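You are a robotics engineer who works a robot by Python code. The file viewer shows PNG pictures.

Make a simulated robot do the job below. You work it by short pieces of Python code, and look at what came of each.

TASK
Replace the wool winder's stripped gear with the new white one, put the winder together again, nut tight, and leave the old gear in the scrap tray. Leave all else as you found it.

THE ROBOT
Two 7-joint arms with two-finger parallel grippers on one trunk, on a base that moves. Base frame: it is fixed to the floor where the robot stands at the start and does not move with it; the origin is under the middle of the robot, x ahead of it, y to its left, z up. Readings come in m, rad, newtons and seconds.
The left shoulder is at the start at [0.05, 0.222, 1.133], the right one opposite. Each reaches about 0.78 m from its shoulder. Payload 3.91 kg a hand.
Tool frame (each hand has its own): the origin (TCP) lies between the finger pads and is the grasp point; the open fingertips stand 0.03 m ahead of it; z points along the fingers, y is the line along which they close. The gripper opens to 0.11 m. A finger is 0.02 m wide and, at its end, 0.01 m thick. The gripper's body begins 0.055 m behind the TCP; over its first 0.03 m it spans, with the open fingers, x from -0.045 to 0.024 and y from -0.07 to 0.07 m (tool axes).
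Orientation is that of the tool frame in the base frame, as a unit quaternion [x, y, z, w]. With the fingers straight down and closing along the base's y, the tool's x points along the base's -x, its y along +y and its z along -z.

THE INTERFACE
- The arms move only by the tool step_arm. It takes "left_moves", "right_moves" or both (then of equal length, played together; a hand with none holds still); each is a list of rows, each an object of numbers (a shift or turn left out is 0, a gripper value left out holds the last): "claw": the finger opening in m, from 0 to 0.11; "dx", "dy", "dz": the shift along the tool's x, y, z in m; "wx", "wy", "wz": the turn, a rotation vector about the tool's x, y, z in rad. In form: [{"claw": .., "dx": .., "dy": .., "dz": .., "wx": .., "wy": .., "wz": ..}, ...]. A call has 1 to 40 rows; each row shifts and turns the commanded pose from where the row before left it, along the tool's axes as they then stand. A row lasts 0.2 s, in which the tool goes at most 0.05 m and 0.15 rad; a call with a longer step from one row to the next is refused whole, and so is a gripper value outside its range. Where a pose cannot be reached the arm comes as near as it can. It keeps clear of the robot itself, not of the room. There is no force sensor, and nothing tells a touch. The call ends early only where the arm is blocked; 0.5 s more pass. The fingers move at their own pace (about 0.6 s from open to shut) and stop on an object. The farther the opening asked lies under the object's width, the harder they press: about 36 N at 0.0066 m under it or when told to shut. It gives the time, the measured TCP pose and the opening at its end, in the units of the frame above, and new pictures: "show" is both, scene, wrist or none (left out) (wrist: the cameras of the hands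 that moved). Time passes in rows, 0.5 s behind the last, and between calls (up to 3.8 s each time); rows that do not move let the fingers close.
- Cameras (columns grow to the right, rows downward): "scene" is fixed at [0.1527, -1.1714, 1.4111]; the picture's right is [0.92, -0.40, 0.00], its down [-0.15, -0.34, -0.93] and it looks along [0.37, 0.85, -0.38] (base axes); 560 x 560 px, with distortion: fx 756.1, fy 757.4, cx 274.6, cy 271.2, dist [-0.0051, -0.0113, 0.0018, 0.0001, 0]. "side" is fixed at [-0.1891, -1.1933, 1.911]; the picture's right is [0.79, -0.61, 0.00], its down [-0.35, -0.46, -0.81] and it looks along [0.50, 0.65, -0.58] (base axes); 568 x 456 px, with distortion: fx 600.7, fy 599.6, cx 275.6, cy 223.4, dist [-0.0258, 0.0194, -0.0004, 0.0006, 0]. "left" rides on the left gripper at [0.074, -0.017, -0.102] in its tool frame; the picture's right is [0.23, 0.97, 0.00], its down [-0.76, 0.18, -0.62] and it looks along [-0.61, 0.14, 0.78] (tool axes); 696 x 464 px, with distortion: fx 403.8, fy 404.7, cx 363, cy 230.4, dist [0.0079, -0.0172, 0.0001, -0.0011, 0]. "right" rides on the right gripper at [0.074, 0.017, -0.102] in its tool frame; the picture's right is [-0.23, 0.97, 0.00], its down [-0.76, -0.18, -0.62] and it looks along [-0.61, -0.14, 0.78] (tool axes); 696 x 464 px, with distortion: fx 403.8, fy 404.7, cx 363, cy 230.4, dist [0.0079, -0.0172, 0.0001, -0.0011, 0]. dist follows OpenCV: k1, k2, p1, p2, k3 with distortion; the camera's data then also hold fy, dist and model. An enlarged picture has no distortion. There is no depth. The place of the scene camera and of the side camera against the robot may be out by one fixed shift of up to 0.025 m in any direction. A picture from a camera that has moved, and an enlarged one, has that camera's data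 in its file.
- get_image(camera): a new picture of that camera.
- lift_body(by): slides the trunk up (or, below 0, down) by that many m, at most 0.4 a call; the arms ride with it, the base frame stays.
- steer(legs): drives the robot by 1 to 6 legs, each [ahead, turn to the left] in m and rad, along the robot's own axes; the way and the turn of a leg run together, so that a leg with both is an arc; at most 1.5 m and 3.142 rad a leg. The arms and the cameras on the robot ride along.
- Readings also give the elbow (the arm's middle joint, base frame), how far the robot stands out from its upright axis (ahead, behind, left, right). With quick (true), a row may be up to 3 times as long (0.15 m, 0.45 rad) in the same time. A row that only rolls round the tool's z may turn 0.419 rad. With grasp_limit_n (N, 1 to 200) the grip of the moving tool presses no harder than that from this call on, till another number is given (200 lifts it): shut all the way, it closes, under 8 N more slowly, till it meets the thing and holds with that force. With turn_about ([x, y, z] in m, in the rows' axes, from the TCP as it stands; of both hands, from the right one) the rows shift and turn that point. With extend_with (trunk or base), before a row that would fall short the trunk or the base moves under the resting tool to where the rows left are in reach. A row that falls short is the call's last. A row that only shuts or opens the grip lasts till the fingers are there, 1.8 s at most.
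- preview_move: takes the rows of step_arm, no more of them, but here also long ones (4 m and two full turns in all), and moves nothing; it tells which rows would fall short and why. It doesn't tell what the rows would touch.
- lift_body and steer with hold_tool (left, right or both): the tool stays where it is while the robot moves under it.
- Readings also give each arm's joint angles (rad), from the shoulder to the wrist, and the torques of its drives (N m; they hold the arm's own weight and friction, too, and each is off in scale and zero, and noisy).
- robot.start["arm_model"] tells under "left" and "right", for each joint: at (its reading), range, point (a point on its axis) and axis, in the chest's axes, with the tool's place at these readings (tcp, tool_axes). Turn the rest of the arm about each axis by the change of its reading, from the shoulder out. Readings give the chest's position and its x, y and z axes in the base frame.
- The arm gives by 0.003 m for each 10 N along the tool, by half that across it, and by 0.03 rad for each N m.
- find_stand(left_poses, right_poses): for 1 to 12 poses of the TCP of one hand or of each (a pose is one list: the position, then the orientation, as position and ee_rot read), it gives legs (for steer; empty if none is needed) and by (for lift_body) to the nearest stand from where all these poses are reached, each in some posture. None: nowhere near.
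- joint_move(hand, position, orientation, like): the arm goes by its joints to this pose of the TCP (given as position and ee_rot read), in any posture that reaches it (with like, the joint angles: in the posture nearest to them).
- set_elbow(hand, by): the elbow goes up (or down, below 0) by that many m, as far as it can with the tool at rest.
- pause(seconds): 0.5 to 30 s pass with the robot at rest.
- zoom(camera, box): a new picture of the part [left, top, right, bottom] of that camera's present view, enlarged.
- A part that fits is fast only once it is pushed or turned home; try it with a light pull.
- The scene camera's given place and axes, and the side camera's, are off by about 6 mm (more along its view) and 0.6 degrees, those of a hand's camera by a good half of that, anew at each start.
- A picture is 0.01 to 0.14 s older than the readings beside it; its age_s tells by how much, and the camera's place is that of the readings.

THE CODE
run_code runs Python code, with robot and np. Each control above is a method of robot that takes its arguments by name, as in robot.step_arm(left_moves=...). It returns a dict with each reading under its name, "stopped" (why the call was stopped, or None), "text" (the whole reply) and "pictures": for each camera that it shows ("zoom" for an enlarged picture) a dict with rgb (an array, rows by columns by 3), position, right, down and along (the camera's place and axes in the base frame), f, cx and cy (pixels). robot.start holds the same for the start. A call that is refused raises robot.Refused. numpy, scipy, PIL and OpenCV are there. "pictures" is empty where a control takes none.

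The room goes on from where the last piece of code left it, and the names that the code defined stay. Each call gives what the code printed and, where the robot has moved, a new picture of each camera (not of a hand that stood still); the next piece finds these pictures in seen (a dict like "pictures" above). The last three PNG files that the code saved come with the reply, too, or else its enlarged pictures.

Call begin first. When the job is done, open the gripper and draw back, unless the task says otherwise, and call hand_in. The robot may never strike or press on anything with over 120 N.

Request:
begin()

```text
The code runs in /workdir/runs/start0.
clock: 0.0
left_position: [0.4028, 0.02, 1.1054]
left_ee_rot: [-0.001, 1.0, 0.0, 0.0]
left_finger_gap: 0.1099
left_joint angles: [2.007, 0.3, -1.576, 1.59, -1.15, 1.682, -1.826]
left_joint torques: [12.3, 0.92, 5.13, -1.95, 0.12, 0.05, 0.03]
left_elbow: [0.3144, 0.2908, 1.2563]
right_position: [0.3109, -0.349, 1.0595]
right_ee_rot: [0.0, 1.0, 0.0, 0.0]
right_finger_gap: 0.11
right_joint angles: [1.14, 1.414, -0.656, 2.162, -1.34, 2.011, -2.372]
right_joint torques: [5.44, 2.62, 3.98, -1.37, 0.04, -0.04, -0.04]
right_elbow: [0.1089, -0.5124, 1.1235]
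trunk travel left (down, up): [-0.375, 0.107]
robot x, y, heading: [-0.0014, 0.0016, 0.003]
stands out: [0.448, 0.293, 0.346, 0.581]
chest position: [-0.0013, 0.0008, 1.1332]
chest axes: [[1.0, 0.0, 0.0], [0.0, 1.0, 0.0], [0.0, 0.0, 1.0]]
at 0 s; pictures: scene, right, left, side
```

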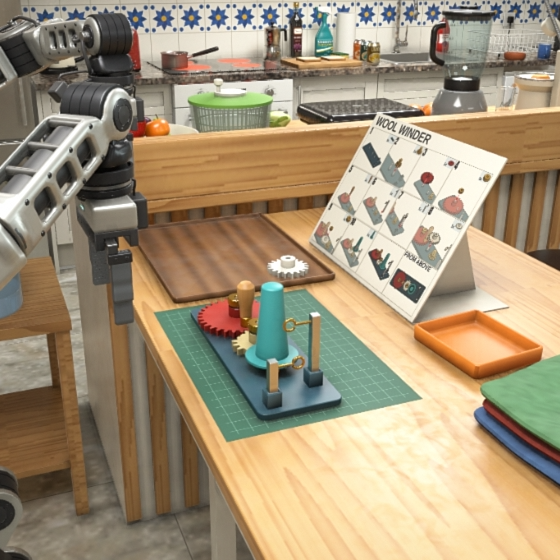

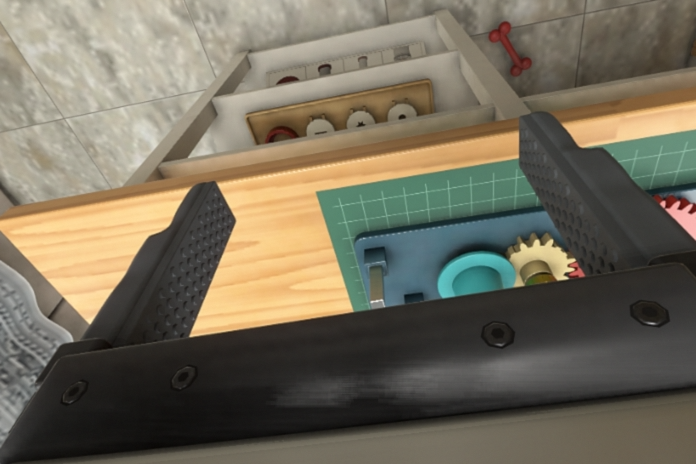

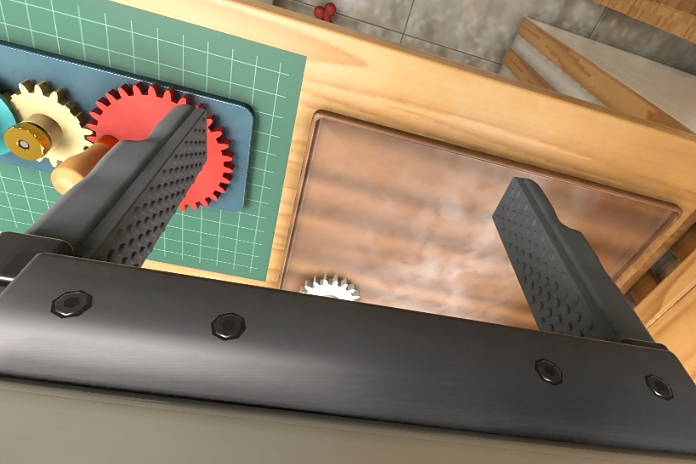

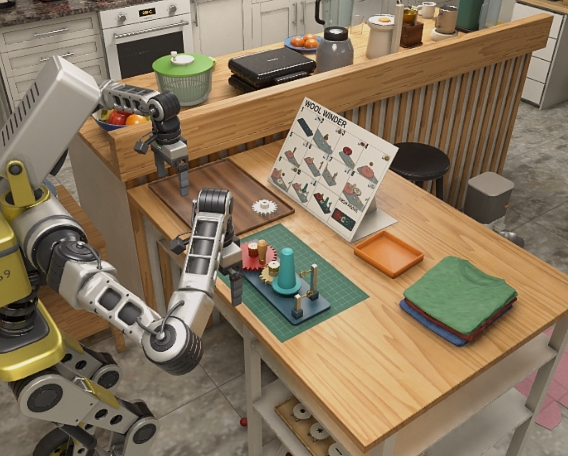

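```python
from PIL import Image
import cv2
def save(p,name):
    Image.fromarray(p['rgb']).save(name)
r=robot.zoom(camera='scene',box=[305,105,515,325]); print(r['text']); save(r['pictures']['zoom'],'a.png')
r=robot.zoom(camera='scene',box=[180,260,350,430]); save(r['pictures']['zoom'],'b.png')
r=robot.zoom(camera='side',box=[260,90,410,245]); save(r['pictures']['zoom'],'c.png')
print(robot.start.keys()); print(robot.start['arm_model'])
```

```text
2.54 times; it has an f, cx and cy of its own
dict_keys(['stopped', 'text', 'clock', 'left_position', 'left_ee_rot', 'left_finger_gap', 'left_joint angles', 'left_joint torques', 'left_elbow', 'right_position', 'right_ee_rot', 'right_finger_gap', 'right_joint angles', 'right_joint torques', 'right_elbow', 'trunk travel left (down, up)', 'robot x, y, heading', 'stands out', 'chest position', 'chest axes', 'pictures', 'arm_model'])
{'left': {'at': [2.00748, 0.29967, -1.57533, 1.59017, -1.14965, 1.68337, -1.82649], 'range': [[-1.15192, 2.96706], [-0.40143, 2.56563], [-2.56563, 2.56563], [0.03491, 2.51327], [-2.86234, 2.86234], [-2.00713, 2.00713], [-3.00197, 3.00197]], 'point': [[0.05, 0.1578, 0.0], [0.05, 0.2222, 0.0], [0.1273, 0.2486, 0.0361], [0.313, 0.291, 0.1227], [0.3537, 0.208, 0.1412], [0.4032, 0.0198, 0.1633], [0.4032, 0.0197, 0.1083]], 'axis': [[0.0, -1.0, 0.0], [-0.423, 0.0, 0.9061], [-0.8658, -0.2952, -0.4041], [0.4218, 0.0043, -0.9067], [-0.2526, 0.961, -0.1129], [0.9671, 0.2542, 0.0003], [-0.0004, 0.0005, 1.0]], 'slides': [False, False, False, False, False, False, False], 'tcp': [0.4033, 0.0197, -0.0267], 'tool_axes': [[-1.0, -0.0014, -0.0004], [-0.0014, 1.0, -0.0005], [0.0004, -0.0005, -1.0]]}, 'right': {'at': [1.13935, 1.41407, -0.65537, 2.16264, -1.34024, 2.00992, -2.37173], 'range': [[-1.15192, 2.96706], [-0.40143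, 2.56563], [-2.56563, 2.56563], [0.03491, 2.51327], [-2.86234, 2.86234], [-2.00713, 2.00713], [-3.00197, 3.00197]], 'point': [[0.05, -0.1578, 0.0], [0.05, -0.2222, 0.0], [0.0627, -0.3104, -0.0058], [0.1098, -0.5143, -0.0101], [0.1818, -0.4716, 0.0333], [0.3091, -0.3482, 0.1165], [0.3091, -0.3482, 0.0615]], 'axis': [[0.0, -1.0, 0.0], [-0.4182, 0.0, -0.9084], [0.1418, -0.9877, -0.0653], [-0.4564, -0.1238, 0.8811], [0.6499, 0.63, 0.4251], [-0.696, 0.7181, -0.0003], [0.0002, -0.0002, -1.0]], 'slides': [False, False, False, False, False, False, False], 'tcp': [0.3091, -0.3482, -0.0735], 'tool_axes': [[-1.0, 0.0002, -0.0002], [0.0002, 1.0, -0.0002], [0.0002, -0.0002, -1.0]]}}
at 0 s; pictures: a.png, b.png, c.png
```

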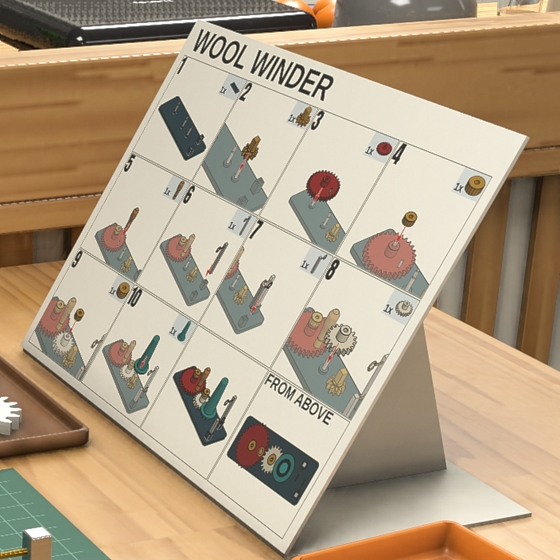

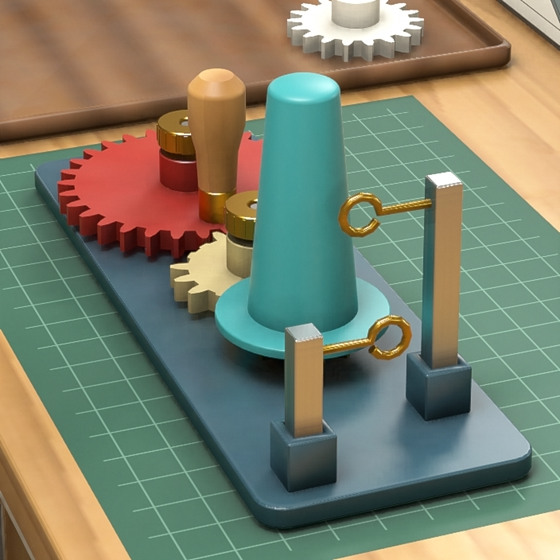

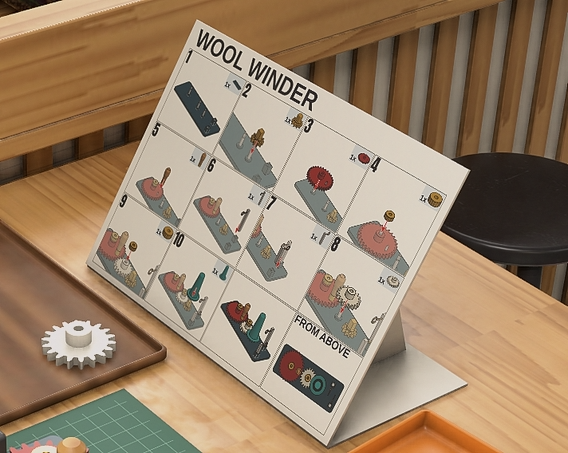

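```python
r=robot.zoom(camera='scene',box=[400,195,480,275]); save(r['pictures']['zoom'],'a.png')
r=robot.zoom(camera='scene',box=[312,195,402,285]); save(r['pictures']['zoom'],'b.png')
r=robot.zoom(camera='scene',box=[360,235,450,325]); save(r['pictures']['zoom'],'c.png')
```

```text
at 0 s; pictures: a.png, b.png, c.png
```

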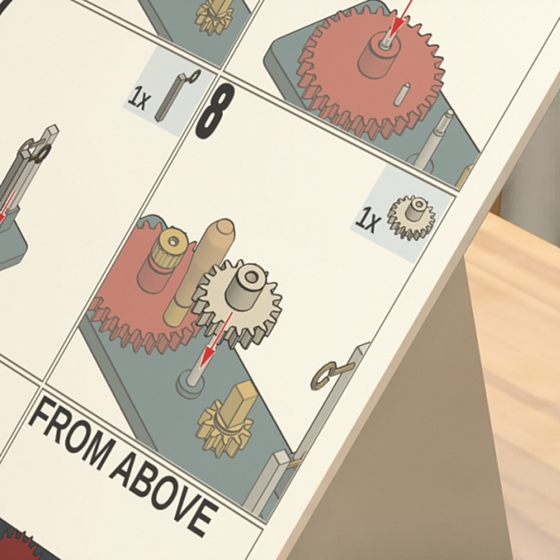

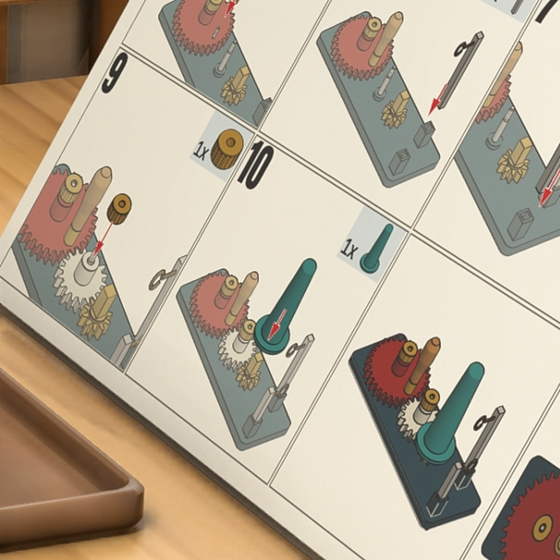

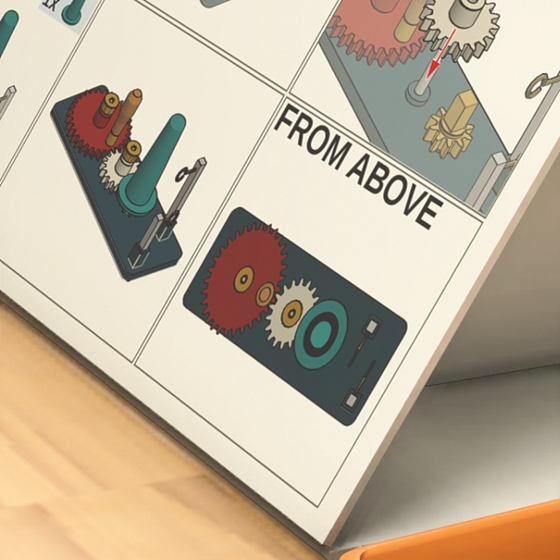

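```python
r=robot.zoom(camera='scene',box=[350,120,440,210]); save(r['pictures']['zoom'],'a.png')
r=robot.zoom(camera='left',box=[0,50,260,230]); save(r['pictures']['zoom'],'b.png')
r=robot.zoom(camera='side',box=[230,225,340,335]); save(r['pictures']['zoom'],'c.png')
```

```text
at 0 s; pictures: a.png, b.png, c.png
```

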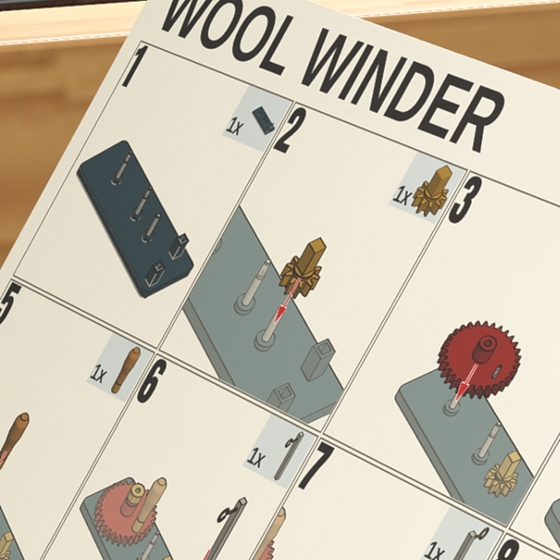

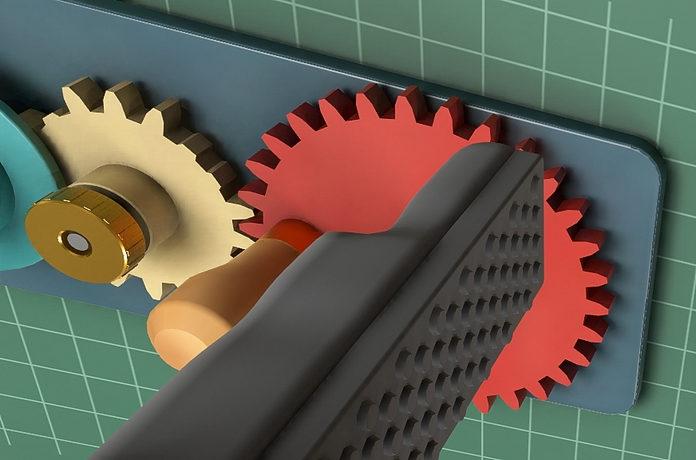

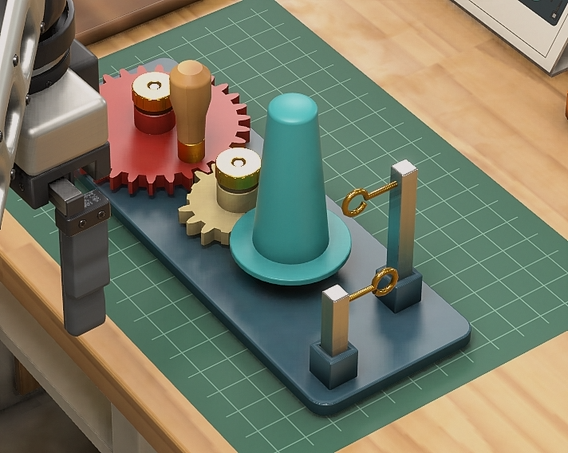

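```python
from scipy.spatial.transform import Rotation as Rot
from scipy.optimize import least_squares
np.set_printoptions(precision=4,suppress=True,linewidth=160)
S=robot.start['pictures']
for k,p in S.items(): print(k,{a:(b if a!='rgb' else b.shape) for a,b in p.items()})
def Kd(p):
    K=np.array([[p['f'],0,p['cx']],[0,p.get('fy',p['f']),p['cy']],[0,0,1.]])
    d=np.array(p.get('dist',[0,0,0,0,0]) or [0]*5,float)
    return K,d
def Rc(p): return np.array([p['right'],p['down'],p['along']],float).T
def ray(p,u,v):
    K,d=Kd(p); x=cv2.undistortPoints(np.array([[[u,v]]],float),K,d)[0,0]
    r=Rc(p)@np.array([x[0],x[1],1.]); return np.array(p['position'],float),r/np.linalg.norm(r)
def proj(p,P):
    K,d=Kd(p); P=np.atleast_2d(np.array(P,float)); Q=(P-np.array(p['position']))@Rc(p)
    return cv2.projectPoints(Q,np.zeros(3),np.zeros(3),K,d)[0][:,0]
def onz(p,u,v,z):
    o,r=ray(p,u,v); return o+r*(z-o[2])/r[2]
def tri(obs):
    A=np.zeros((3,3));b=np.zeros(3);rs=[]
    for p,u,v in obs:
        o,r=ray(p,u,v);M=np.eye(3)-np.outer(r,r);A+=M;b+=M@o;rs.append((o,M))
    P=np.linalg.solve(A,b); return P,np.array([np.linalg.norm(M@(P-o)) for o,M in rs])
print('nut',tri([(S['scene'],256,322),(S['side'],276,266),(S['left'],25,145)]))
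print('mat corner',tri([(S['scene'],154,312),(S['left'],307,57)]))
print('mat corner2',tri([(S['scene'],227,442),(S['side'],281,343),(S['right'],316,191)]))
print('cone top',tri([(S['scene'],272,286),(S['side'],286.5,251)]))
print('white',tri([(S['scene'],288,258),(S['side'],264,203)]))
```

```text
scene {'position': array([ 0.1527, -1.1714,  1.4111]), 'right': array([ 0.9155, -0.4022,  0.    ]), 'down': array([-0.1509, -0.3435, -0.9269]), 'along': array([ 0.3728,  0.8487, -0.3752]), 'f': 756.1, 'cx': 274.6, 'cy': 271.2, 'fy': 757.4, 'dist': array([-0.0051, -0.0113,  0.0018,  0.0001,  0.    ]), 'model': 'radial', 'age_s': 0.104, 'rgb': (560, 560, 3)}
right {'position': array([ 0.234 , -0.3309,  1.161 ]), 'right': array([ 0.2276,  0.9737, -0.0003]), 'down': array([ 0.7615, -0.1778,  0.6234]), 'along': array([ 0.6069, -0.1421, -0.7819]), 'f': 403.8, 'cx': 363.0, 'cy': 230.4, 'fy': 404.7, 'dist': array([ 0.0079, -0.0172,  0.0001, -0.0011,  0.    ]), 'model': 'radial', 'age_s': 0.08, 'rgb': (464, 696, 3)}
left {'position': array([0.3293, 0.0027, 1.2079]), 'right': array([-0.227 ,  0.9739,  0.0007]), 'down': array([0.7616, 0.177 , 0.6233]), 'along': array([ 0.6069,  0.142 , -0.782 ]), 'f': 403.8, 'cx': 363.0, 'cy': 230.4, 'fy': 404.7, 'dist': array([ 0.0079, -0.0172,  0.0001, -0.0011,  0.    ]), 'model': 'radial', 'age_s': 0.099, 'rgb': (464, 696, 3)}
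side {'position': array([-0.1891, -1.1933,  1.911 ]), 'right': array([ 0.7932, -0.609 ,  0.    ]), 'down': array([-0.3532, -0.4601, -0.8146]), 'along': array([ 0.4961,  0.6461, -0.5801]), 'f': 600.7, 'cx': 275.6, 'cy': 223.4, 'fy': 599.6, 'dist': array([-0.0258,  0.0194, -0.0004,  0.0006,  0.    ]), 'model': 'radial', 'age_s': 0.085, 'rgb': (456, 568, 3)}
Traceback (most recent call last):
  File "code4", line 25, in <module>
    print('nut',tri([(S['scene'],256,322),(S['side'],276,266),(S['left'],25,145)]))
                ~~~^^^^^^^^^^^^^^^^^^^^^^^^^^^^^^^^^^^^^^^^^^^^^^^^^^^^^^^^^^^^^^^
  File "code4", line 23, in tri
    o,r=ray(p,u,v);M=np.eye(3)-np.outer(r,r);A+=M;b+=M@o;rs.append((o,M))
        ~~~^^^^^^^
  File "code4", line 13, in ray
    K,d=Kd(p); x=cv2.undistortPoints(np.array([[[u,v]]],float),K,d)[0,0]
        ~~^^^
  File "code4", line 9, in Kd
    d=np.array(p.get('dist',[0,0,0,0,0]) or [0]*5,float)
               ^^^^^^^^^^^^^^^^^^^^^^^^^^^^^^^^^^
ValueError: The truth value of an array with more than one element is ambiguous. Use a.any() or a.all()
at 0 s; pictures: none, as the robot has not moved
```

```python
def Kd(p):
    K=np.array([[p['f'],0,p['cx']],[0,p.get('fy',p['f']),p['cy']],[0,0,1.]])
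    d=p.get('dist',None)
    d=np.zeros(5) if d is None else np.array(d,float)
    return K,d
print('nut',tri([(S['scene'],256,322),(S['side'],276,266),(S['left'],25,145)]))
print('mat corner',tri([(S['scene'],154,312),(S['left'],307,57)]))
print('mat corner2',tri([(S['scene'],227,442),(S['side'],281,343),(S['right'],316,191)]))
print('cone top',tri([(S['scene'],272,286),(S['side'],286.5,251)]))
print('white',tri([(S['scene'],288,258),(S['side'],264,203)]))
print('handle',tri([(S['scene'],245.5,283),(S['side'],261,242),(S['left'],65,178)]))
for nm,(a,b) in dict(t1=((414,325),(354,246)),t2=((477,310),(386,231)),t3=((543,347),(424,255)),t4=((478,367),(393,273))).items():
    print(nm,tri([(S['scene'],*a),(S['side'],*b)]))
```

```text
nut (array([ 0.5403, -0.2309,  0.9138]), array([0.0057, 0.0087, 0.0057]))
mat corner (array([ 0.4331, -0.0199,  0.8635]), array([0.0012, 0.0012]))
mat corner2 (array([ 0.4197, -0.4169,  0.8582]), array([0.0007, 0.0039, 0.0032]))
cone top (array([ 0.5378, -0.2888,  1.0003]), array([0.0015, 0.0015]))
white (array([0.7142, 0.0422, 0.8974]), array([0.0008, 0.0008]))
handle (array([ 0.5385, -0.1762,  0.9564]), array([0.0042, 0.0057, 0.0097]))
t1 (array([ 0.7947, -0.2685,  0.8817]), array([0.0032, 0.0032]))
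t2 (array([ 0.9053, -0.2832,  0.8934]), array([0.0032, 0.0032]))
t3 (array([ 0.9179, -0.419 ,  0.887 ]), array([0.0001, 0.0001]))
t4 (array([ 0.808 , -0.4098,  0.8732]), array([0.0002, 0.0002]))
at 0 s; pictures: none, as the robot has not moved
```

```python
last=dict(robot.start)
def upd(r):
    for k,v in r.items():
        if k not in('pictures','text'): last[k]=v
    return r
def pose(h): return np.array(last[h+'_position'],float),Rot.from_quat(last[h+'_ee_rot'])
R0=Rot.from_quat([0,1,0,0])
def Rz(deg): return Rot.from_euler('z',deg,degrees=True)
def Rd(yaw=0,pitch=0): return Rz(yaw)*Rot.from_euler('y',pitch,degrees=True)*R0
def rows_to(p0,r0,p1,r1,step=0.03,astep=0.12,claw=None,nmin=1):
    p1=np.array(p1,float)
    rv=(r0.inv()*r1).as_rotvec()
    n=int(max(nmin,np.ceil(np.linalg.norm(p1-p0)/step),np.ceil(np.linalg.norm(rv)/astep)))
    rows=[];r=r0
    for i in range(n):
        d=r.inv().apply((p1-p0)/n); w=rv/n
        row=dict(dx=float(d[0]),dy=float(d[1]),dz=float(d[2]),wx=float(w[0]),wy=float(w[1]),wz=float(w[2]))
        if claw is not None: row['claw']=float(claw)
        rows.append(row); r=r*Rot.from_rotvec(w)
    return rows
def st(h):
    p,r=pose(h); e=(r*R0.inv()).as_euler('ZYX',degrees=True)
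    print(h,'t',last['clock'],'p',p,'ypr',e.round(2),'gap',last[h+'_finger_gap'],'q',np.array(last[h+'_joint angles']).round(2),'tau',last[h+'_joint torques'],'stop',last.get('stopped'))
def run(h,rows,show='none',**kw):
    for i in range(0,len(rows),40):
        r=upd(robot.step_arm(**{h+'_moves':rows[i:i+40]},show=show,**kw))
        if r['stopped']: print('STOPPED',r['stopped']); break
    return r
def go(h,p1,r1=None,step=0.03,astep=0.12,claw=None,nmin=1,quiet=False,**kw):
    p0,r0=pose(h)
    if r1 is None: r1=r0
    r=run(h,rows_to(p0,r0,p1,r1,step,astep,claw,nmin),**kw)
    if not quiet: st(h)
    return r
def img(c): return robot.get_image(camera=c)['pictures'][c]
def zm(c,box,name=None):
    p=robot.zoom(camera=c,box=[int(b) for b in box])['pictures']['zoom']
    if name: save(p,name)
    return p
r=go('right',[0.31,-0.349,1.10],Rd())
r=go('right',[0.46,-0.25,1.10],Rd())
print(r['text'])
V1=img('right')
```

```text
right t 1.1 p [ 0.3083 -0.3481  1.0996] ypr [0.   0.11 0.  ] gap 0.11 q [ 1.89  1.42 -1.34  2.1  -1.22  2.01 -2.37] tau [5.14, -3.29, 4.3, -1.63, -0.04, -0.13, -0.08] stop None
right t 2.9 p [ 0.4593 -0.2509  1.1014] ypr [-0.    0.11 -0.11] gap 0.11 q [ 1.93  0.84 -1.56  1.58 -1.32  1.84 -2.36] tau [10.72, -2.28, 5.02, -1.33, -0.05, -0.12, 0.0] stop None
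clock: 2.9
left_position: [0.4026, 0.02, 1.1054]
left_ee_rot: [-0.001, 1.0, 0.0, 0.0]
left_finger_gap: 0.1099
left_joint angles: [2.009, 0.3, -1.58, 1.592, -1.148, 1.679, -1.827]
left_joint torques: [12.78, 0.63, 4.99, -1.69, 0.12, 0.01, -0.03]
left_elbow: [0.3112, 0.2929, 1.2549]
right_position: [0.4593, -0.2509, 1.1014]
right_ee_rot: [0.0, 1.0, -0.001, -0.001]
right_finger_gap: 0.11
right_joint angles: [1.927, 0.84, -1.559, 1.583, -1.321, 1.845, -2.361]
right_joint torques: [10.72, -2.28, 5.02, -1.33, -0.05, -0.12, 0.0]
right_elbow: [0.2489, -0.4294, 1.2073]
right joints allow a turn about the tool's z of: [5.411, -0.524]
trunk travel left (down, up): [-0.375, 0.107]
robot x, y, heading: [-0.0014, 0.0016, 0.003]
stands out: [0.508, 0.293, 0.346, 0.493]
chest position: [-0.0007, 0.0004, 1.1347]
chest axes: [[1.0, 0.0, 0.0002], [0.0, 1.0, 0.0], [-0.0002, 0.0, 1.0]]
at 3 s; pictures: scene, right, side
```

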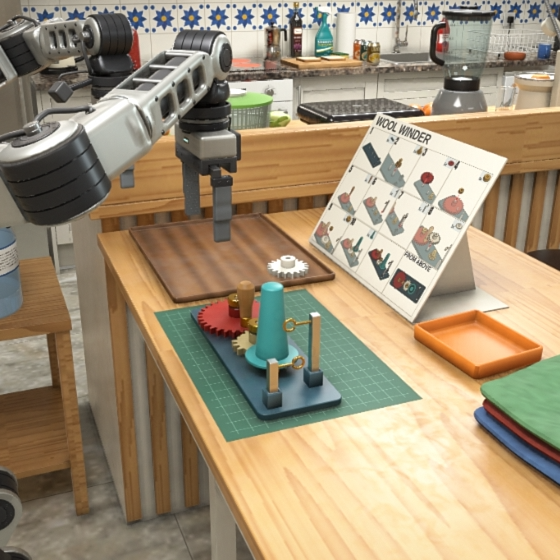

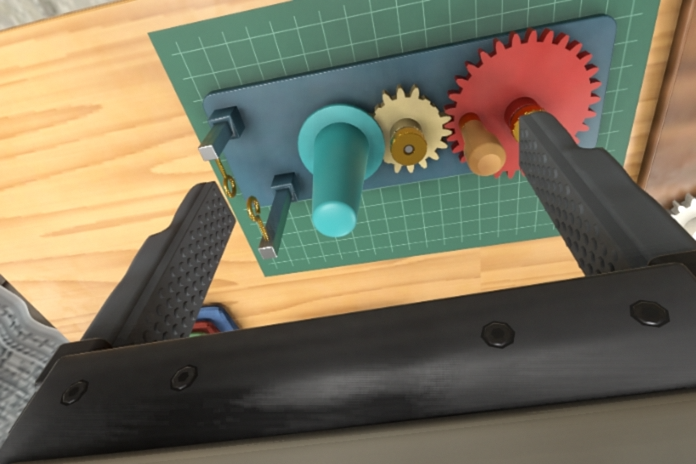

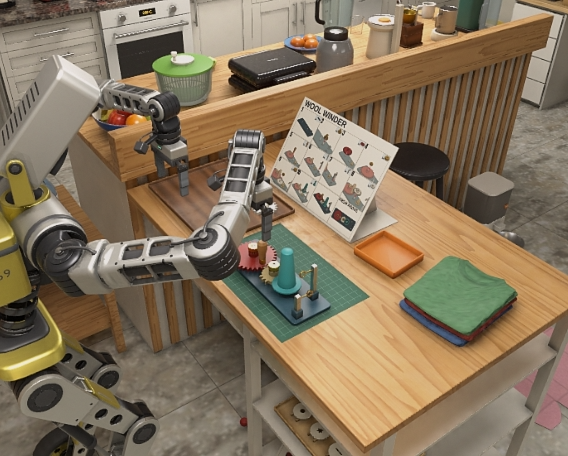

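```python
z=zm('right',[350,70,530,190],'a.png'); print({a:b for a,b in z.items() if a!='rgb'},z['rgb'].shape)
views=[]
def grab(h='right',name=None):
    p=img(h); p=dict(p); p['tp'],p['tr']=pose(h); p['h']=h; views.append(p)
    if name: save(p,name)
    return p
grab()
go('right',[0.50,-0.25,1.08],Rd(-45)); grab(name='b.png')
go('right',[0.52,-0.27,1.08],Rd(-90)); grab(name='c.png')
```

```text
{'position': array([ 0.3854, -0.2325,  1.2034]), 'right': array([ 0.2285,  0.9736, -0.0015]), 'down': array([ 0.7622, -0.178 ,  0.6224]), 'along': array([ 0.6057, -0.1434, -0.7827]), 'f': 1549.6, 'cx': 52.1, 'cy': 614.3, 'age_s': 0.097} (460, 696, 3)
right t 4.6 p [ 0.502  -0.2498  1.0786] ypr [-44.92  -0.06   0.15] gap 0.11 q [ 1.88  0.75 -1.6   1.42 -1.37  1.78 -1.68] tau [12.14, -2.38, 4.75, -1.1, -0.02, -0.11, -0.05] stop None
right t 6.5 p [ 0.5191 -0.2683  1.0811] ypr [-90.16   0.     0.32] gap 0.11 q [ 1.91  0.73 -1.66  1.3  -1.37  1.76 -0.99] tau [13.36, -2.67, 4.8, -1.88, 0.09, 0.04, -0.08] stop None
at 6 s; pictures: scene, right, side, a.png, b.png, c.png
```

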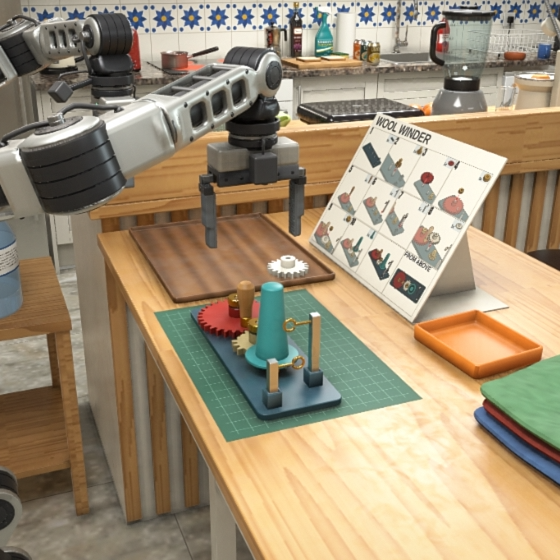

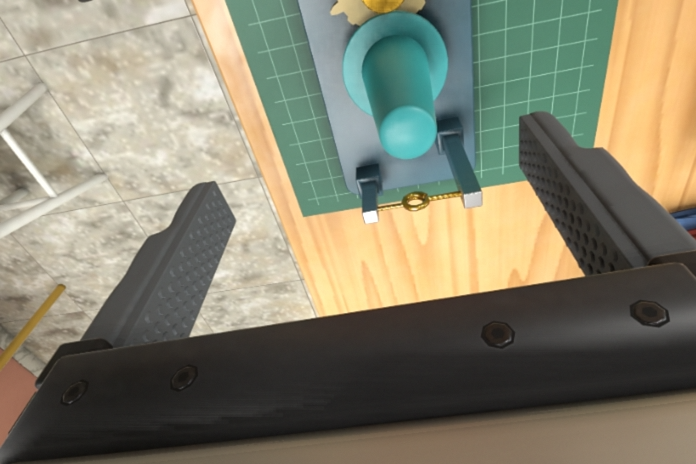

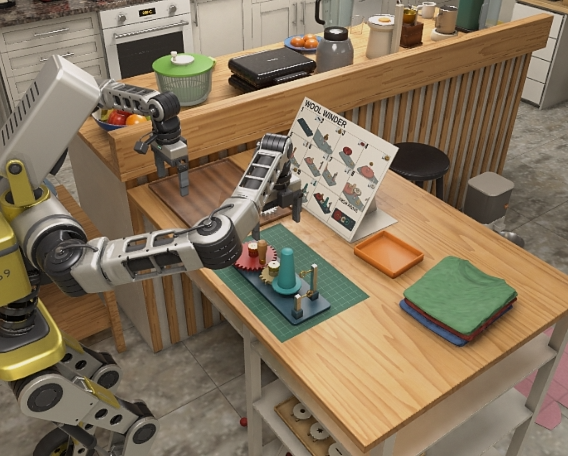

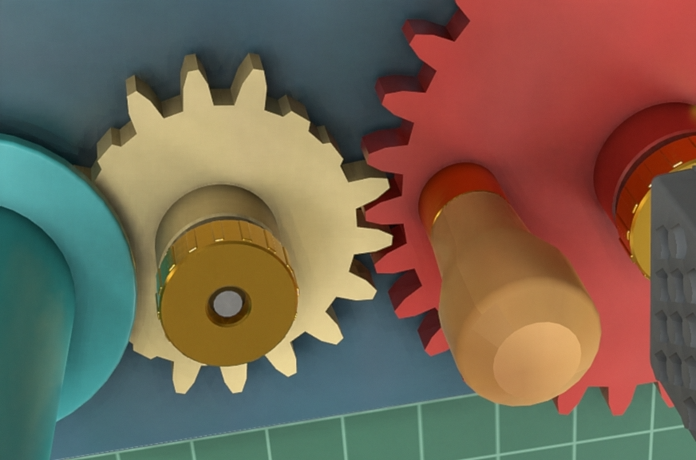

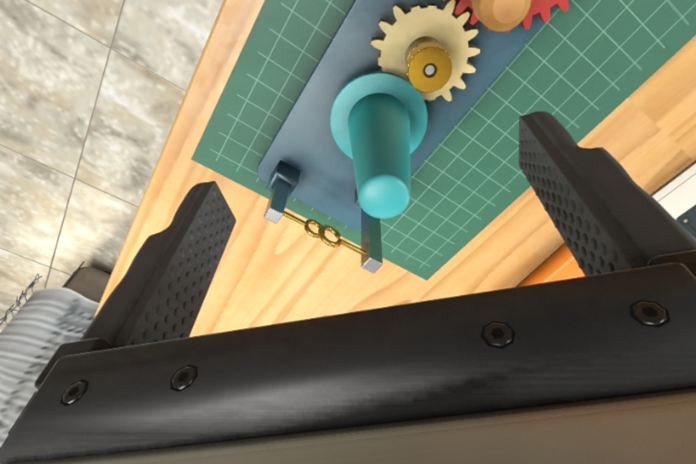

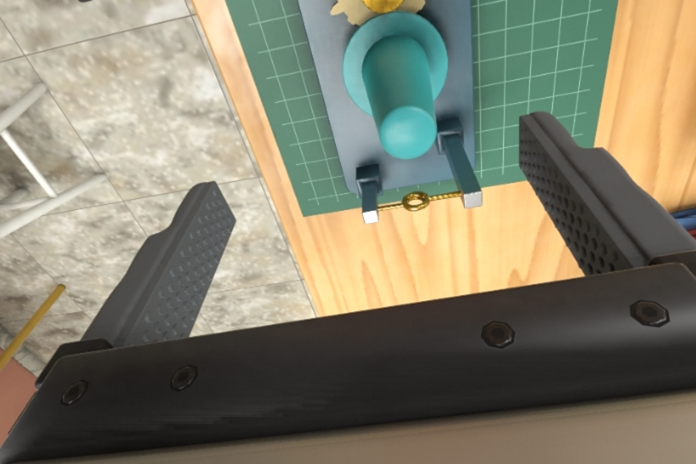

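```python
go('right',[0.52,-0.16,1.08],Rd(-90)); grab()
go('right',[0.56,-0.19,1.08],Rd(-135)); grab()
go('right',[0.58,-0.24,1.08],Rd(-180)); grab()
go('right',[0.56,-0.28,1.08],Rd(-225)); grab()
r=go('right',[0.52,-0.31,1.08],Rd(-270)); grab()
def montage(ims,name,cols=2):
    h=max(i.shape[0] for i in ims);w=max(i.shape[1] for i in ims)
    rows=(len(ims)+cols-1)//cols
    M=np.zeros((rows*h,cols*w,3),np.uint8)
    for k,i in enumerate(ims): M[(k//cols)*h:(k//cols)*h+i.shape[0],(k%cols)*w:(k%cols)*w+i.shape[1]]=i
    Image.fromarray(M).save(name)
montage([v['rgb'] for v in views[3:7]],'a.png')
```

```text
right t 7.8 p [ 0.5188 -0.1613  1.0786] ypr [-90.16   0.     0.16] gap 0.11 q [ 1.9   0.51 -1.66  1.29 -1.31  1.72 -0.78] tau [13.1, -1.05, 4.78, -1.28, 0.0, -0.16, -0.09] stop None
right t 9.5 p [ 0.5614 -0.1906  1.0804] ypr [-135.08   -0.29   -0.49] gap 0.11 q [ 1.9   0.44 -1.7   1.01 -1.32  1.74 -0.21] tau [14.24, -1.81, 3.77, -1.56, 0.08, -0.02, -0.02] stop None
right t 11.2 p [ 0.5794 -0.2398  1.0812] ypr [-179.66    0.     -0.11] gap 0.11 q [ 1.92  0.45 -1.78  0.88 -1.3   1.72  0.4 ] tau [14.49, -1.37, 3.56, -1.52, -0.05, -0.02, -0.05] stop None
right t 13.2 p [ 0.5612 -0.2782  1.0789] ypr [134.72   0.36  -0.03] gap 0.11 q [ 1.96  0.59 -1.83  1.02 -1.29  1.7   1.19] tau [13.5, -2.11, 3.88, -1.63, -0.06, -0.08, -0.1] stop None
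right t 15.1 p [ 0.5198 -0.3111  1.0817] ypr [90.    0.16 -0.16] gap 0.11 q [ 2.05  0.78 -1.9   1.26 -1.26  1.68  2.02] tau [12.09, -3.69, 4.56, -2.07, 0.07, 0.06, -0.1] stop None
at 15 s; pictures: scene, right, side, a.png
```

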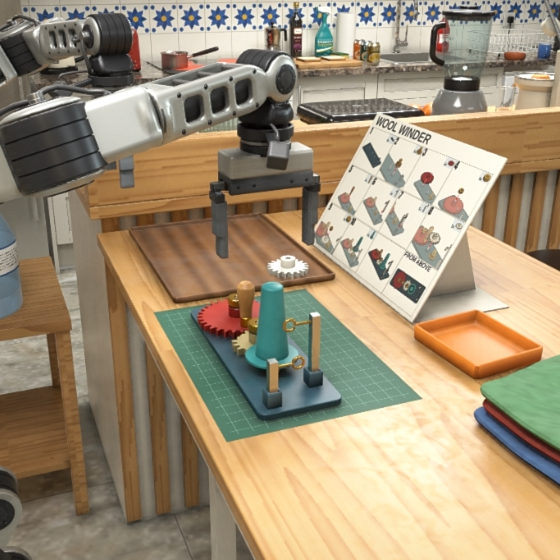

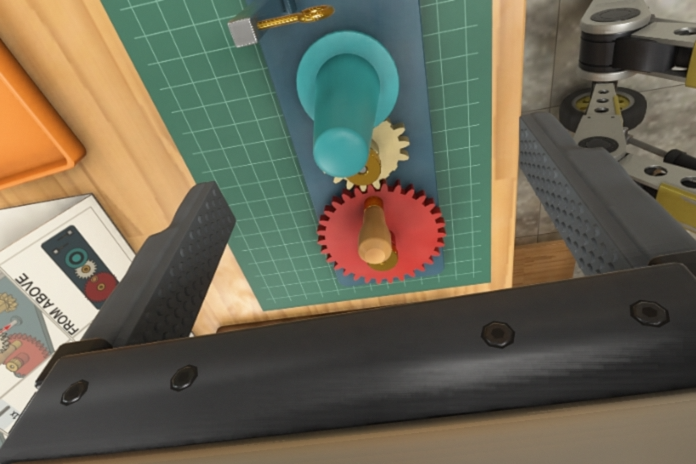

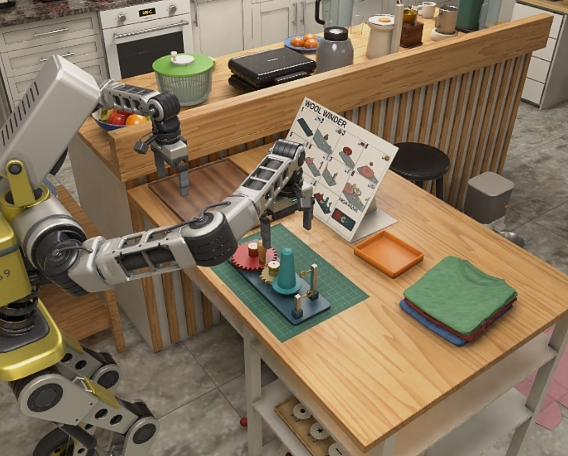

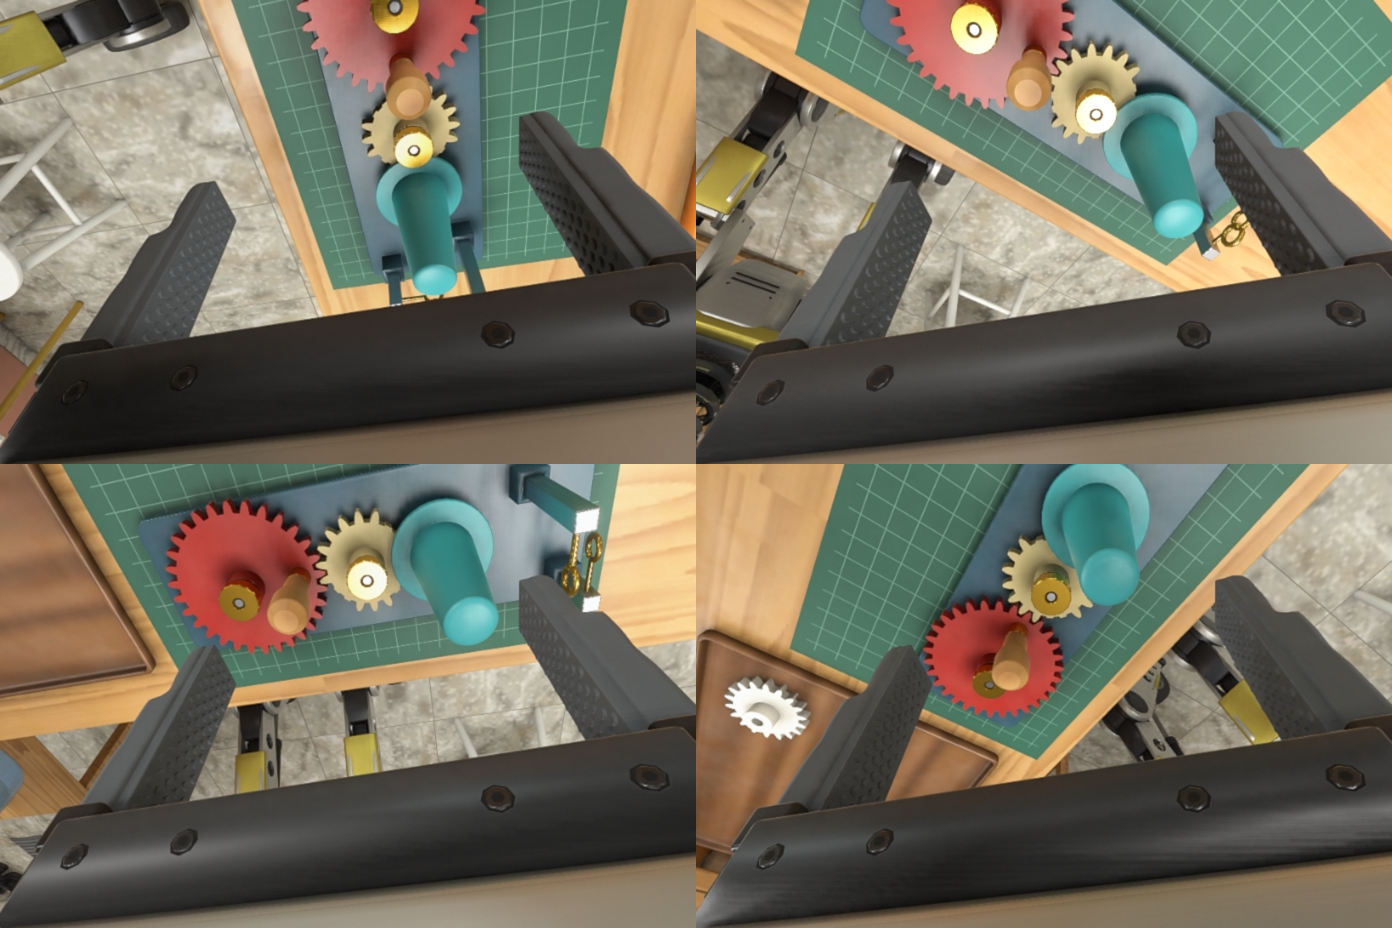

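```python
def ortho(p,z,x0,x1,y0,y1,res=0.001):
    xs=np.arange(x1,x0,-res); ys=np.arange(y1,y0,-res)
    X,Y=np.meshgrid(xs,ys,indexing='ij')
    P=np.stack([X,Y,np.full_like(X,z)],-1).reshape(-1,3)
    uv=fproj(p,P).reshape(X.shape+(2,)).astype(np.float32)
    return cv2.remap(p['rgb'],uv[...,0],uv[...,1],cv2.INTER_LINEAR)
def fproj(p,P):
    K,d=Kd(p); Q=(np.atleast_2d(P)-np.array(p['position']))@Rc(p)
    z=np.maximum(Q[:,2],1e-3); x=Q[:,0]/z;y=Q[:,1]/z;r2=np.minimum(x*x+y*y,2.0)
    k=1+d[0]*r2+d[1]*r2**2
    xd=x*k+2*d[2]*x*y+d[3]*(r2+2*x*x); yd=y*k+d[2]*(r2+2*y*y)+2*d[3]*x*y
    return np.stack([K[0,0]*xd+K[0,2],K[1,1]*yd+K[1,2]],-1)
montage([ortho(v,0.86,0.39,0.72,-0.45,0.02) for v in views],'a.png',3)
nutpx={0:(408.7,149.2),1:(429.5,71),3:(413.5,150),4:(400,114),5:(366.5,116.5),6:(354.5,133.5)}
print(tri([(views[k],*uv) for k,uv in nutpx.items()]))
```

```text
(array([ 0.5406, -0.2323,  0.9104]), array([0.0009, 0.0004, 0.002 , 0.0004, 0.0008, 0.0007]))
at 15 s; pictures: a.png
```

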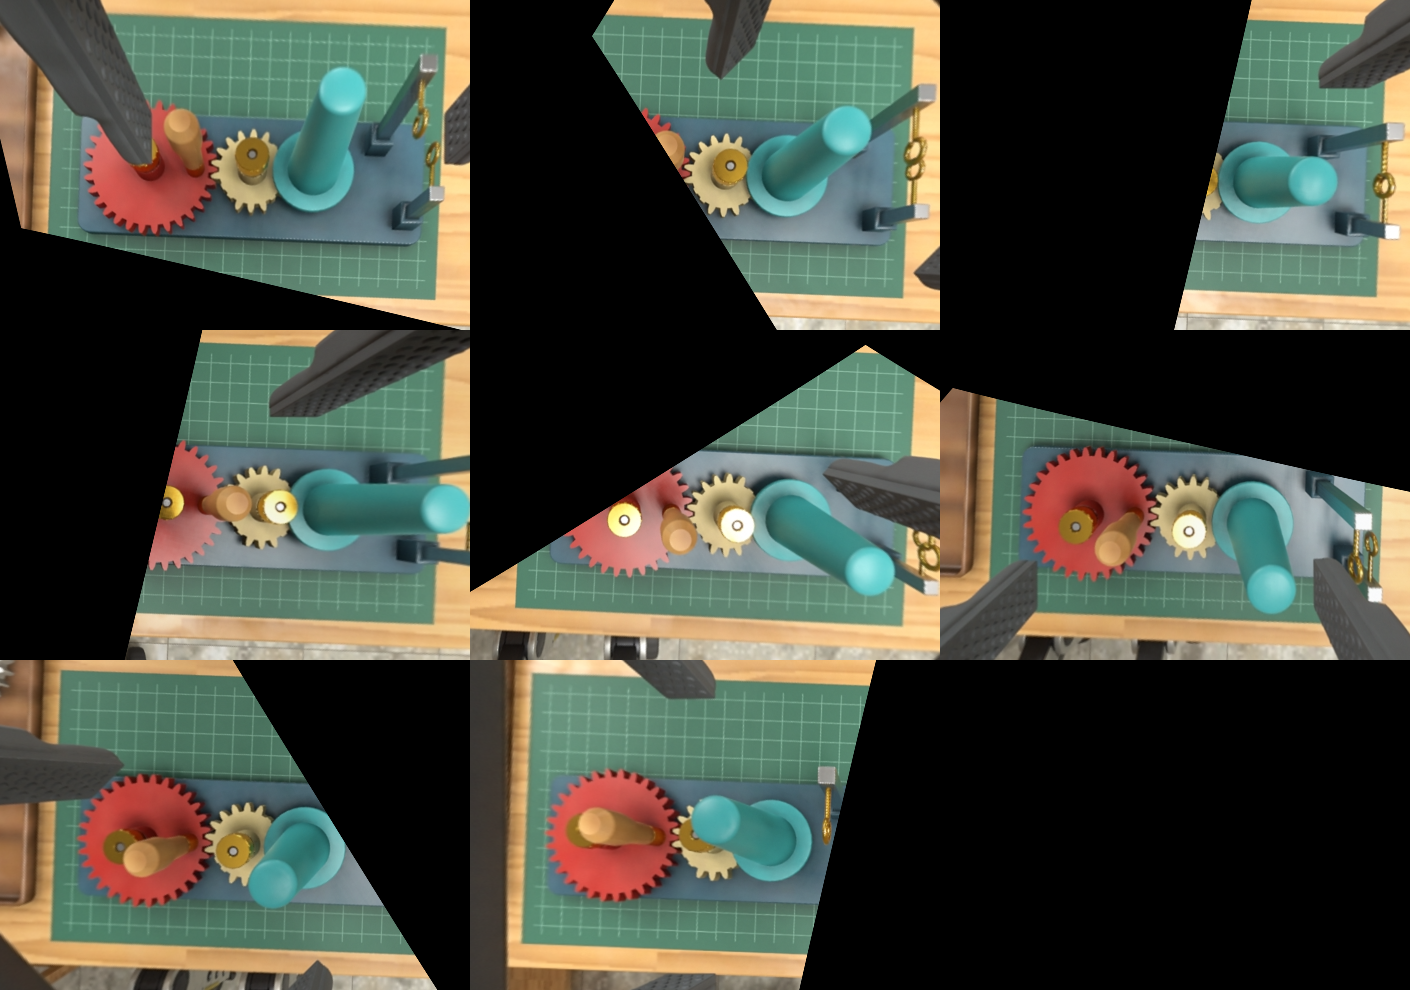

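```python
from scipy import ndimage as ndi
def ridges(p,sig=1.0,thr=2.5):
    rgb=p['rgb']; hsv=cv2.cvtColor(rgb,cv2.COLOR_RGB2HSV).astype(int)
    m=(hsv[...,0]>55)&(hsv[...,0]<83)&(hsv[...,1]>35)&(hsv[...,2]>50)
    m=ndi.binary_closing(m,iterations=1); m=ndi.binary_erosion(m,iterations=3)
    g=rgb.astype(float).mean(-1)
    d=lambda o: ndi.gaussian_filter(g,sig,order=o)
    gx,gy,gxx,gyy,gxy=d((0,1)),d((1,0)),d((0,2)),d((2,0)),d((1,1))
    tr=(gxx+gyy)/2; df=np.sqrt(((gxx-gyy)/2)**2+gxy**2); l1=tr-df; l2=tr+df
    ang=0.5*np.arctan2(2*gxy,gxx-gyy)+np.pi/2; nx,ny=np.cos(ang),np.sin(ang)
    t=-(gx*nx+gy*ny)/np.minimum(l1,-1e-6)
    ok=m&(l1<-thr)&(np.abs(l2)<0.35*np.abs(l1))&(np.abs(t*nx)<=.5)&(np.abs(t*ny)<=.5)
    v,u=np.nonzero(ok)
    pts=np.stack([u+(t*nx)[ok],v+(t*ny)[ok]],-1); tan=np.stack([-ny[ok],nx[ok]],-1)
    K,dd=Kd(p)
    un=lambda q: np.c_[cv2.undistortPoints(q[:,None,:].copy(),K,dd)[:,0],np.ones(len(q))]
    return un(pts),un(pts+tan)
def hit(o,R,n,z):
    r=n@R.T; return (o+r*((z-o[2])/r[:,2])[:,None])[:,:2]
for v in views: v['rd']=ridges(v)
for v in views:
    o=np.array(v['position']);R=Rc(v)
    a=hit(o,R,v['rd'][0],0.855);b=hit(o,R,v['rd'][1],0.855); t=b-a; an=np.arctan2(t[:,1],t[:,0])
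    th=np.angle(np.exp(4j*an).mean())/4
    best=[]
    for ax in (0,1):
        sel=np.abs(np.cos(an-th))<0.2 if ax==0 else np.abs(np.cos(an-th))>0.98
        res=[]
        for dth in np.arange(-.02,.02,.002):
            e=np.array([np.cos(th+dth),np.sin(th+dth)]) if ax==0 else np.array([-np.sin(th+dth),np.cos(th+dth)])
            c=(a[sel]-[0.54,-0.23])@e
            for s in np.arange(0.018,0.022,0.00005):
                m=np.exp(2j*np.pi*c/s).mean(); res.append((abs(m),s,np.angle(m)/2/np.pi*s,np.degrees(th+dth)))
        best.append(np.array(max(res)))
    print(len(a),best)
```

```text
2649 [array([ 0.9974,  0.0198,  0.0068, -2.3276]), array([ 0.999 ,  0.0198,  0.005 , -2.3276])]
2907 [array([ 0.9991,  0.0197,  0.0067, -2.3442]), array([ 0.988 ,  0.0197,  0.0053, -2.3442])]
1826 [array([ 0.9413,  0.0198,  0.0072, -2.3065]), array([ 0.99  ,  0.0198,  0.003 , -2.1919])]
2547 [array([ 0.9778,  0.0198,  0.0099, -2.2607]), array([ 0.9986,  0.0198,  0.0041, -2.3753])]
2772 [array([ 0.9993,  0.0197,  0.0077, -2.7701]), array([ 0.9996,  0.0197,  0.0048, -2.8847])]
1314 [array([ 0.9969,  0.0198,  0.0068, -2.1731]), array([ 0.9575,  0.0198,  0.0037, -2.2877])]
3086 [array([ 0.9978,  0.0197,  0.007 , -2.1124]), array([ 0.9994,  0.0197,  0.0035, -2.1124])]
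3202 [array([ 0.9944,  0.0197,  0.0057, -2.1951]), array([ 0.9987,  0.0197,  0.0033, -2.1951])]
at 15 s; pictures: none, as the robot has not moved
```

```python
# mat frame M: origin at a grid node, world = Tm + Rm*m
MAT=dict(t=np.array([0.5472,-0.2262,0.851]),R=Rz(-2.28))
def fitmat(p,o=None,Rm=None,verbose=False,search=True):
    # returns camera pose in the mat frame
    if 'rd' not in p: p['rd']=ridges(p)
    n,n2=p['rd']
    if o is None:
        o=MAT['R'].inv().apply(np.array(p['position'])-MAT['t']); Rm=MAT['R'].inv()*Rot.from_matrix(Rc(p))
    a=hit(o,Rm.as_matrix(),n,0);b=hit(o,Rm.as_matrix(),n2,0);t=b-a;t/=np.linalg.norm(t,axis=1)[:,None]
    inside=(a[:,0]>-0.125)&(a[:,0]<0.15)&(a[:,1]>-0.19)&(a[:,1]<0.205)
    ax=np.where(np.abs(t[:,0])<np.abs(t[:,1]),0,1); ok=(np.min(np.abs(t),1)<0.2)&inside
    n=n[ok];ax=ax[ok];a=a[ok];idx=np.arange(len(n))
    o=o.copy()
    for k in (0,1):
        o[k]-=np.angle(np.exp(2j*np.pi*a[ax==k,k]/0.02).mean())/2/np.pi*0.02
    x=np.zeros(6)
    def f(x):
        oo=o+x[:3];a=hit(oo,(Rot.from_rotvec(x[3:])*Rm).as_matrix(),n,0)
        c=a[idx,ax]; dist=np.sqrt(((a-oo[:2])**2).sum(1)+oo[2]**2)
        return (c-np.round(c/0.02)*0.02)/dist*404
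    for fs in (1.5,0.3):
        s=least_squares(f,x,loss='soft_l1' if fs>1 else 'cauchy',f_scale=fs,x_scale=[1,1,1,3,3,3]); x=s.x
    if verbose: print(len(n),'med px',np.median(np.abs(s.fun)).round(3),x)
    return o+x[:3],Rot.from_rotvec(x[3:])*Rm
for v in views: v['mo'],v['mR']=fitmat(v,verbose=True)
v=views[0]
cam0={'right':(v['tr'].inv().apply(np.array(v['position'])-v['tp']),v['tr'].inv()*Rot.from_matrix(Rc(v)))}
print(cam0['right'][0],cam0['right'][1].as_matrix())
def handeye(vs,h='right',verbose=True):
    c0,cR0=cam0[h]
    def un(x): return c0+x[:3],Rot.from_rotvec(x[3:6])*cR0,MAT['t']+x[6:9],Rz(np.degrees(x[9]))*MAT['R']
    def f(x,raw=False):
        c,cR,t,R=un(x);out=[]
        for v in vs:
            wR=R*v['mR']; wo=t+R.apply(v['mo']); tR=wR*cR.inv(); tp=wo-tR.apply(c)
            out.append(np.r_[(tp-v['tp'])/0.001,(tR*v['tr'].inv()).as_rotvec()/0.003])
        if raw: return np.array(out)
        return np.r_[np.concatenate(out),x[:3]/0.003,x[3:6]/0.006]
    s=least_squares(f,np.zeros(10))
    if verbose:
        print(s.x); print('sd',np.sqrt(np.diag(np.linalg.inv(s.jac.T@s.jac)))); print(f(s.x,True).round(2))
    return un(s.x)
he=handeye(views)
```

```text
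2506 med px 0.067 [ 0.0007  0.001  -0.0001 -0.0026  0.0013 -0.0001]
2831 med px 0.039 [-0.0003  0.0012  0.0011 -0.0028  0.0009  0.0005]
1772 med px 0.066 [ 0.0002  0.     -0.0001 -0.0001  0.0002 -0.001 ]
2420 med px 0.079 [ 0.0015  0.0001 -0.0009 -0.0014  0.0032 -0.001 ]
2716 med px 0.041 [-0.0004  0.0007  0.0005 -0.0002  0.0016  0.0085]
1255 med px 0.066 [-0.001  -0.0005 -0.0003  0.0011 -0.0019 -0.002 ]
3021 med px 0.048 [-0.0009 -0.0011  0.0004  0.002  -0.0011 -0.0035]
3102 med px 0.076 [-0.0015 -0.0003  0.0012 -0.0006 -0.002  -0.0025]
[ 0.0741  0.0182 -0.1019] [[-0.2285 -0.7609 -0.6072]
 [ 0.9735 -0.1792 -0.1418]
 [-0.0009 -0.6236  0.7818]]
[ 0.001  -0.0007  0.0001  0.0027  0.0004 -0.0011  0.0011  0.0005 -0.0005  0.0001]
sd [0.0004 0.0007 0.003  0.001  0.001  0.0051 0.0004 0.0004 0.003  0.0052]
[[ 1.02  1.11 -0.66  0.07  0.33 -0.36]
 [-1.53 -0.17  0.25  0.32  0.04  0.12]
 [ 0.41 -1.27 -1.01 -0.59  0.17 -0.67]
 [ 0.59  0.77 -0.61 -0.71  0.2  -0.74]
 [-0.75  0.11  0.82 -0.34 -0.47  3.36]
 [-0.02  0.76  0.56 -0.41 -1.24 -0.29]
 [ 0.12 -0.92  1.15  0.74 -0.08 -0.87]
 [ 0.16 -0.38 -0.5   0.1  -0.54 -0.43]]
at 15 s; pictures: none, as the robot has not moved
```

```python
HE={'right':(he[0],he[1])}; MAT['t']=he[2]; MAT['R']=he[3]
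def refine(p,verbose=False):
    # true camera and tool pose from the mat; returns corrected picture dict
    if 'mo' not in p: p['mo'],p['mR']=fitmat(p,verbose=verbose)
    q=dict(p); wR=MAT['R']*p['mR']; q['position']=MAT['t']+MAT['R'].apply(p['mo'])
    M=wR.as_matrix(); q['right'],q['down'],q['along']=M[:,0],M[:,1],M[:,2]
    c,cR=HE[p['h']]; q['TR']=wR*cR.inv(); q['TP']=q['position']-q['TR'].apply(c)
    return q
def ypr(r): return (r*R0.inv()).as_euler('ZYX',degrees=True).round(2)
def look(h='right',name=None,verbose=False,pr=True):
    q=refine(grab(h,name),verbose)
    if pr: print('true',q['TP'],ypr(q['TR']),' read',q['tp'],ypr(q['tr']))
    return q
q=look()
for i in range(2):
    run('right',[{}]); q=look()
run('right',[dict(dx=0.002)]); q=look()
run('right',[dict(dx=-0.001)]); q=look()
run('right',[dict(dy=0.001)]); q=look()
for i in range(6):
    run('right',[dict(wz=-np.pi/16)]*4); q=look()
```

```text
true [ 0.52   -0.3115  1.0812] [89.93  0.14 -0.26]  read [ 0.5198 -0.3111  1.0817] [90.    0.16 -0.16]
true [ 0.5197 -0.3114  1.0812] [90.11  0.15 -0.16]  read [ 0.5194 -0.3111  1.0818] [90.24  0.   -0.16]
true [ 0.5198 -0.3114  1.0812] [90.17  0.14 -0.16]  read [ 0.5194 -0.3112  1.0819] [90.24  0.   -0.16]
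true [ 0.5198 -0.3133  1.0813] [90.22  0.13 -0.17]  read [ 0.5205 -0.3143  1.0807] [90.32  0.   -0.16]
true [ 0.5195 -0.3129  1.0809] [90.15  0.16 -0.12]  read [ 0.5191 -0.3123  1.081 ] [90.24  0.16  0.  ]
true [ 0.5187 -0.3119  1.0811] [90.2   0.16 -0.13]  read [ 0.5181 -0.3115  1.0807] [90.32  0.16 -0.16]
true [ 0.5189 -0.3122  1.0808] [135.12  -0.1    0.04]  read [ 0.518  -0.3125  1.0809] [135.44  -0.11   0.04]
true [ 0.5184 -0.312   1.0814] [179.96  -0.08   0.09]  read [ 0.5178 -0.3125  1.0814] [-179.89   -0.11    0.11]
true [ 0.5189 -0.3121  1.0811] [-134.88   -0.15   -0.06]  read [ 0.5176 -0.3124  1.0814] [-134.61   -0.04    0.11]
true [ 0.5178 -0.3124  1.0812] [-90.34  -0.13   0.17]  read [ 0.5184 -0.3135  1.0806] [-89.51  -0.08   0.24]
true [ 0.518  -0.3131  1.081 ] [-45.29   0.03   0.14]  read [ 0.5187 -0.3137  1.0803] [-44.56   0.04   0.11]
true [ 0.5182 -0.3126  1.0807] [-0.22 -0.07  0.17]  read [ 0.5186 -0.3134  1.0803] [ 0.23 -0.    0.23]
at 24 s; pictures: scene, right, side
```

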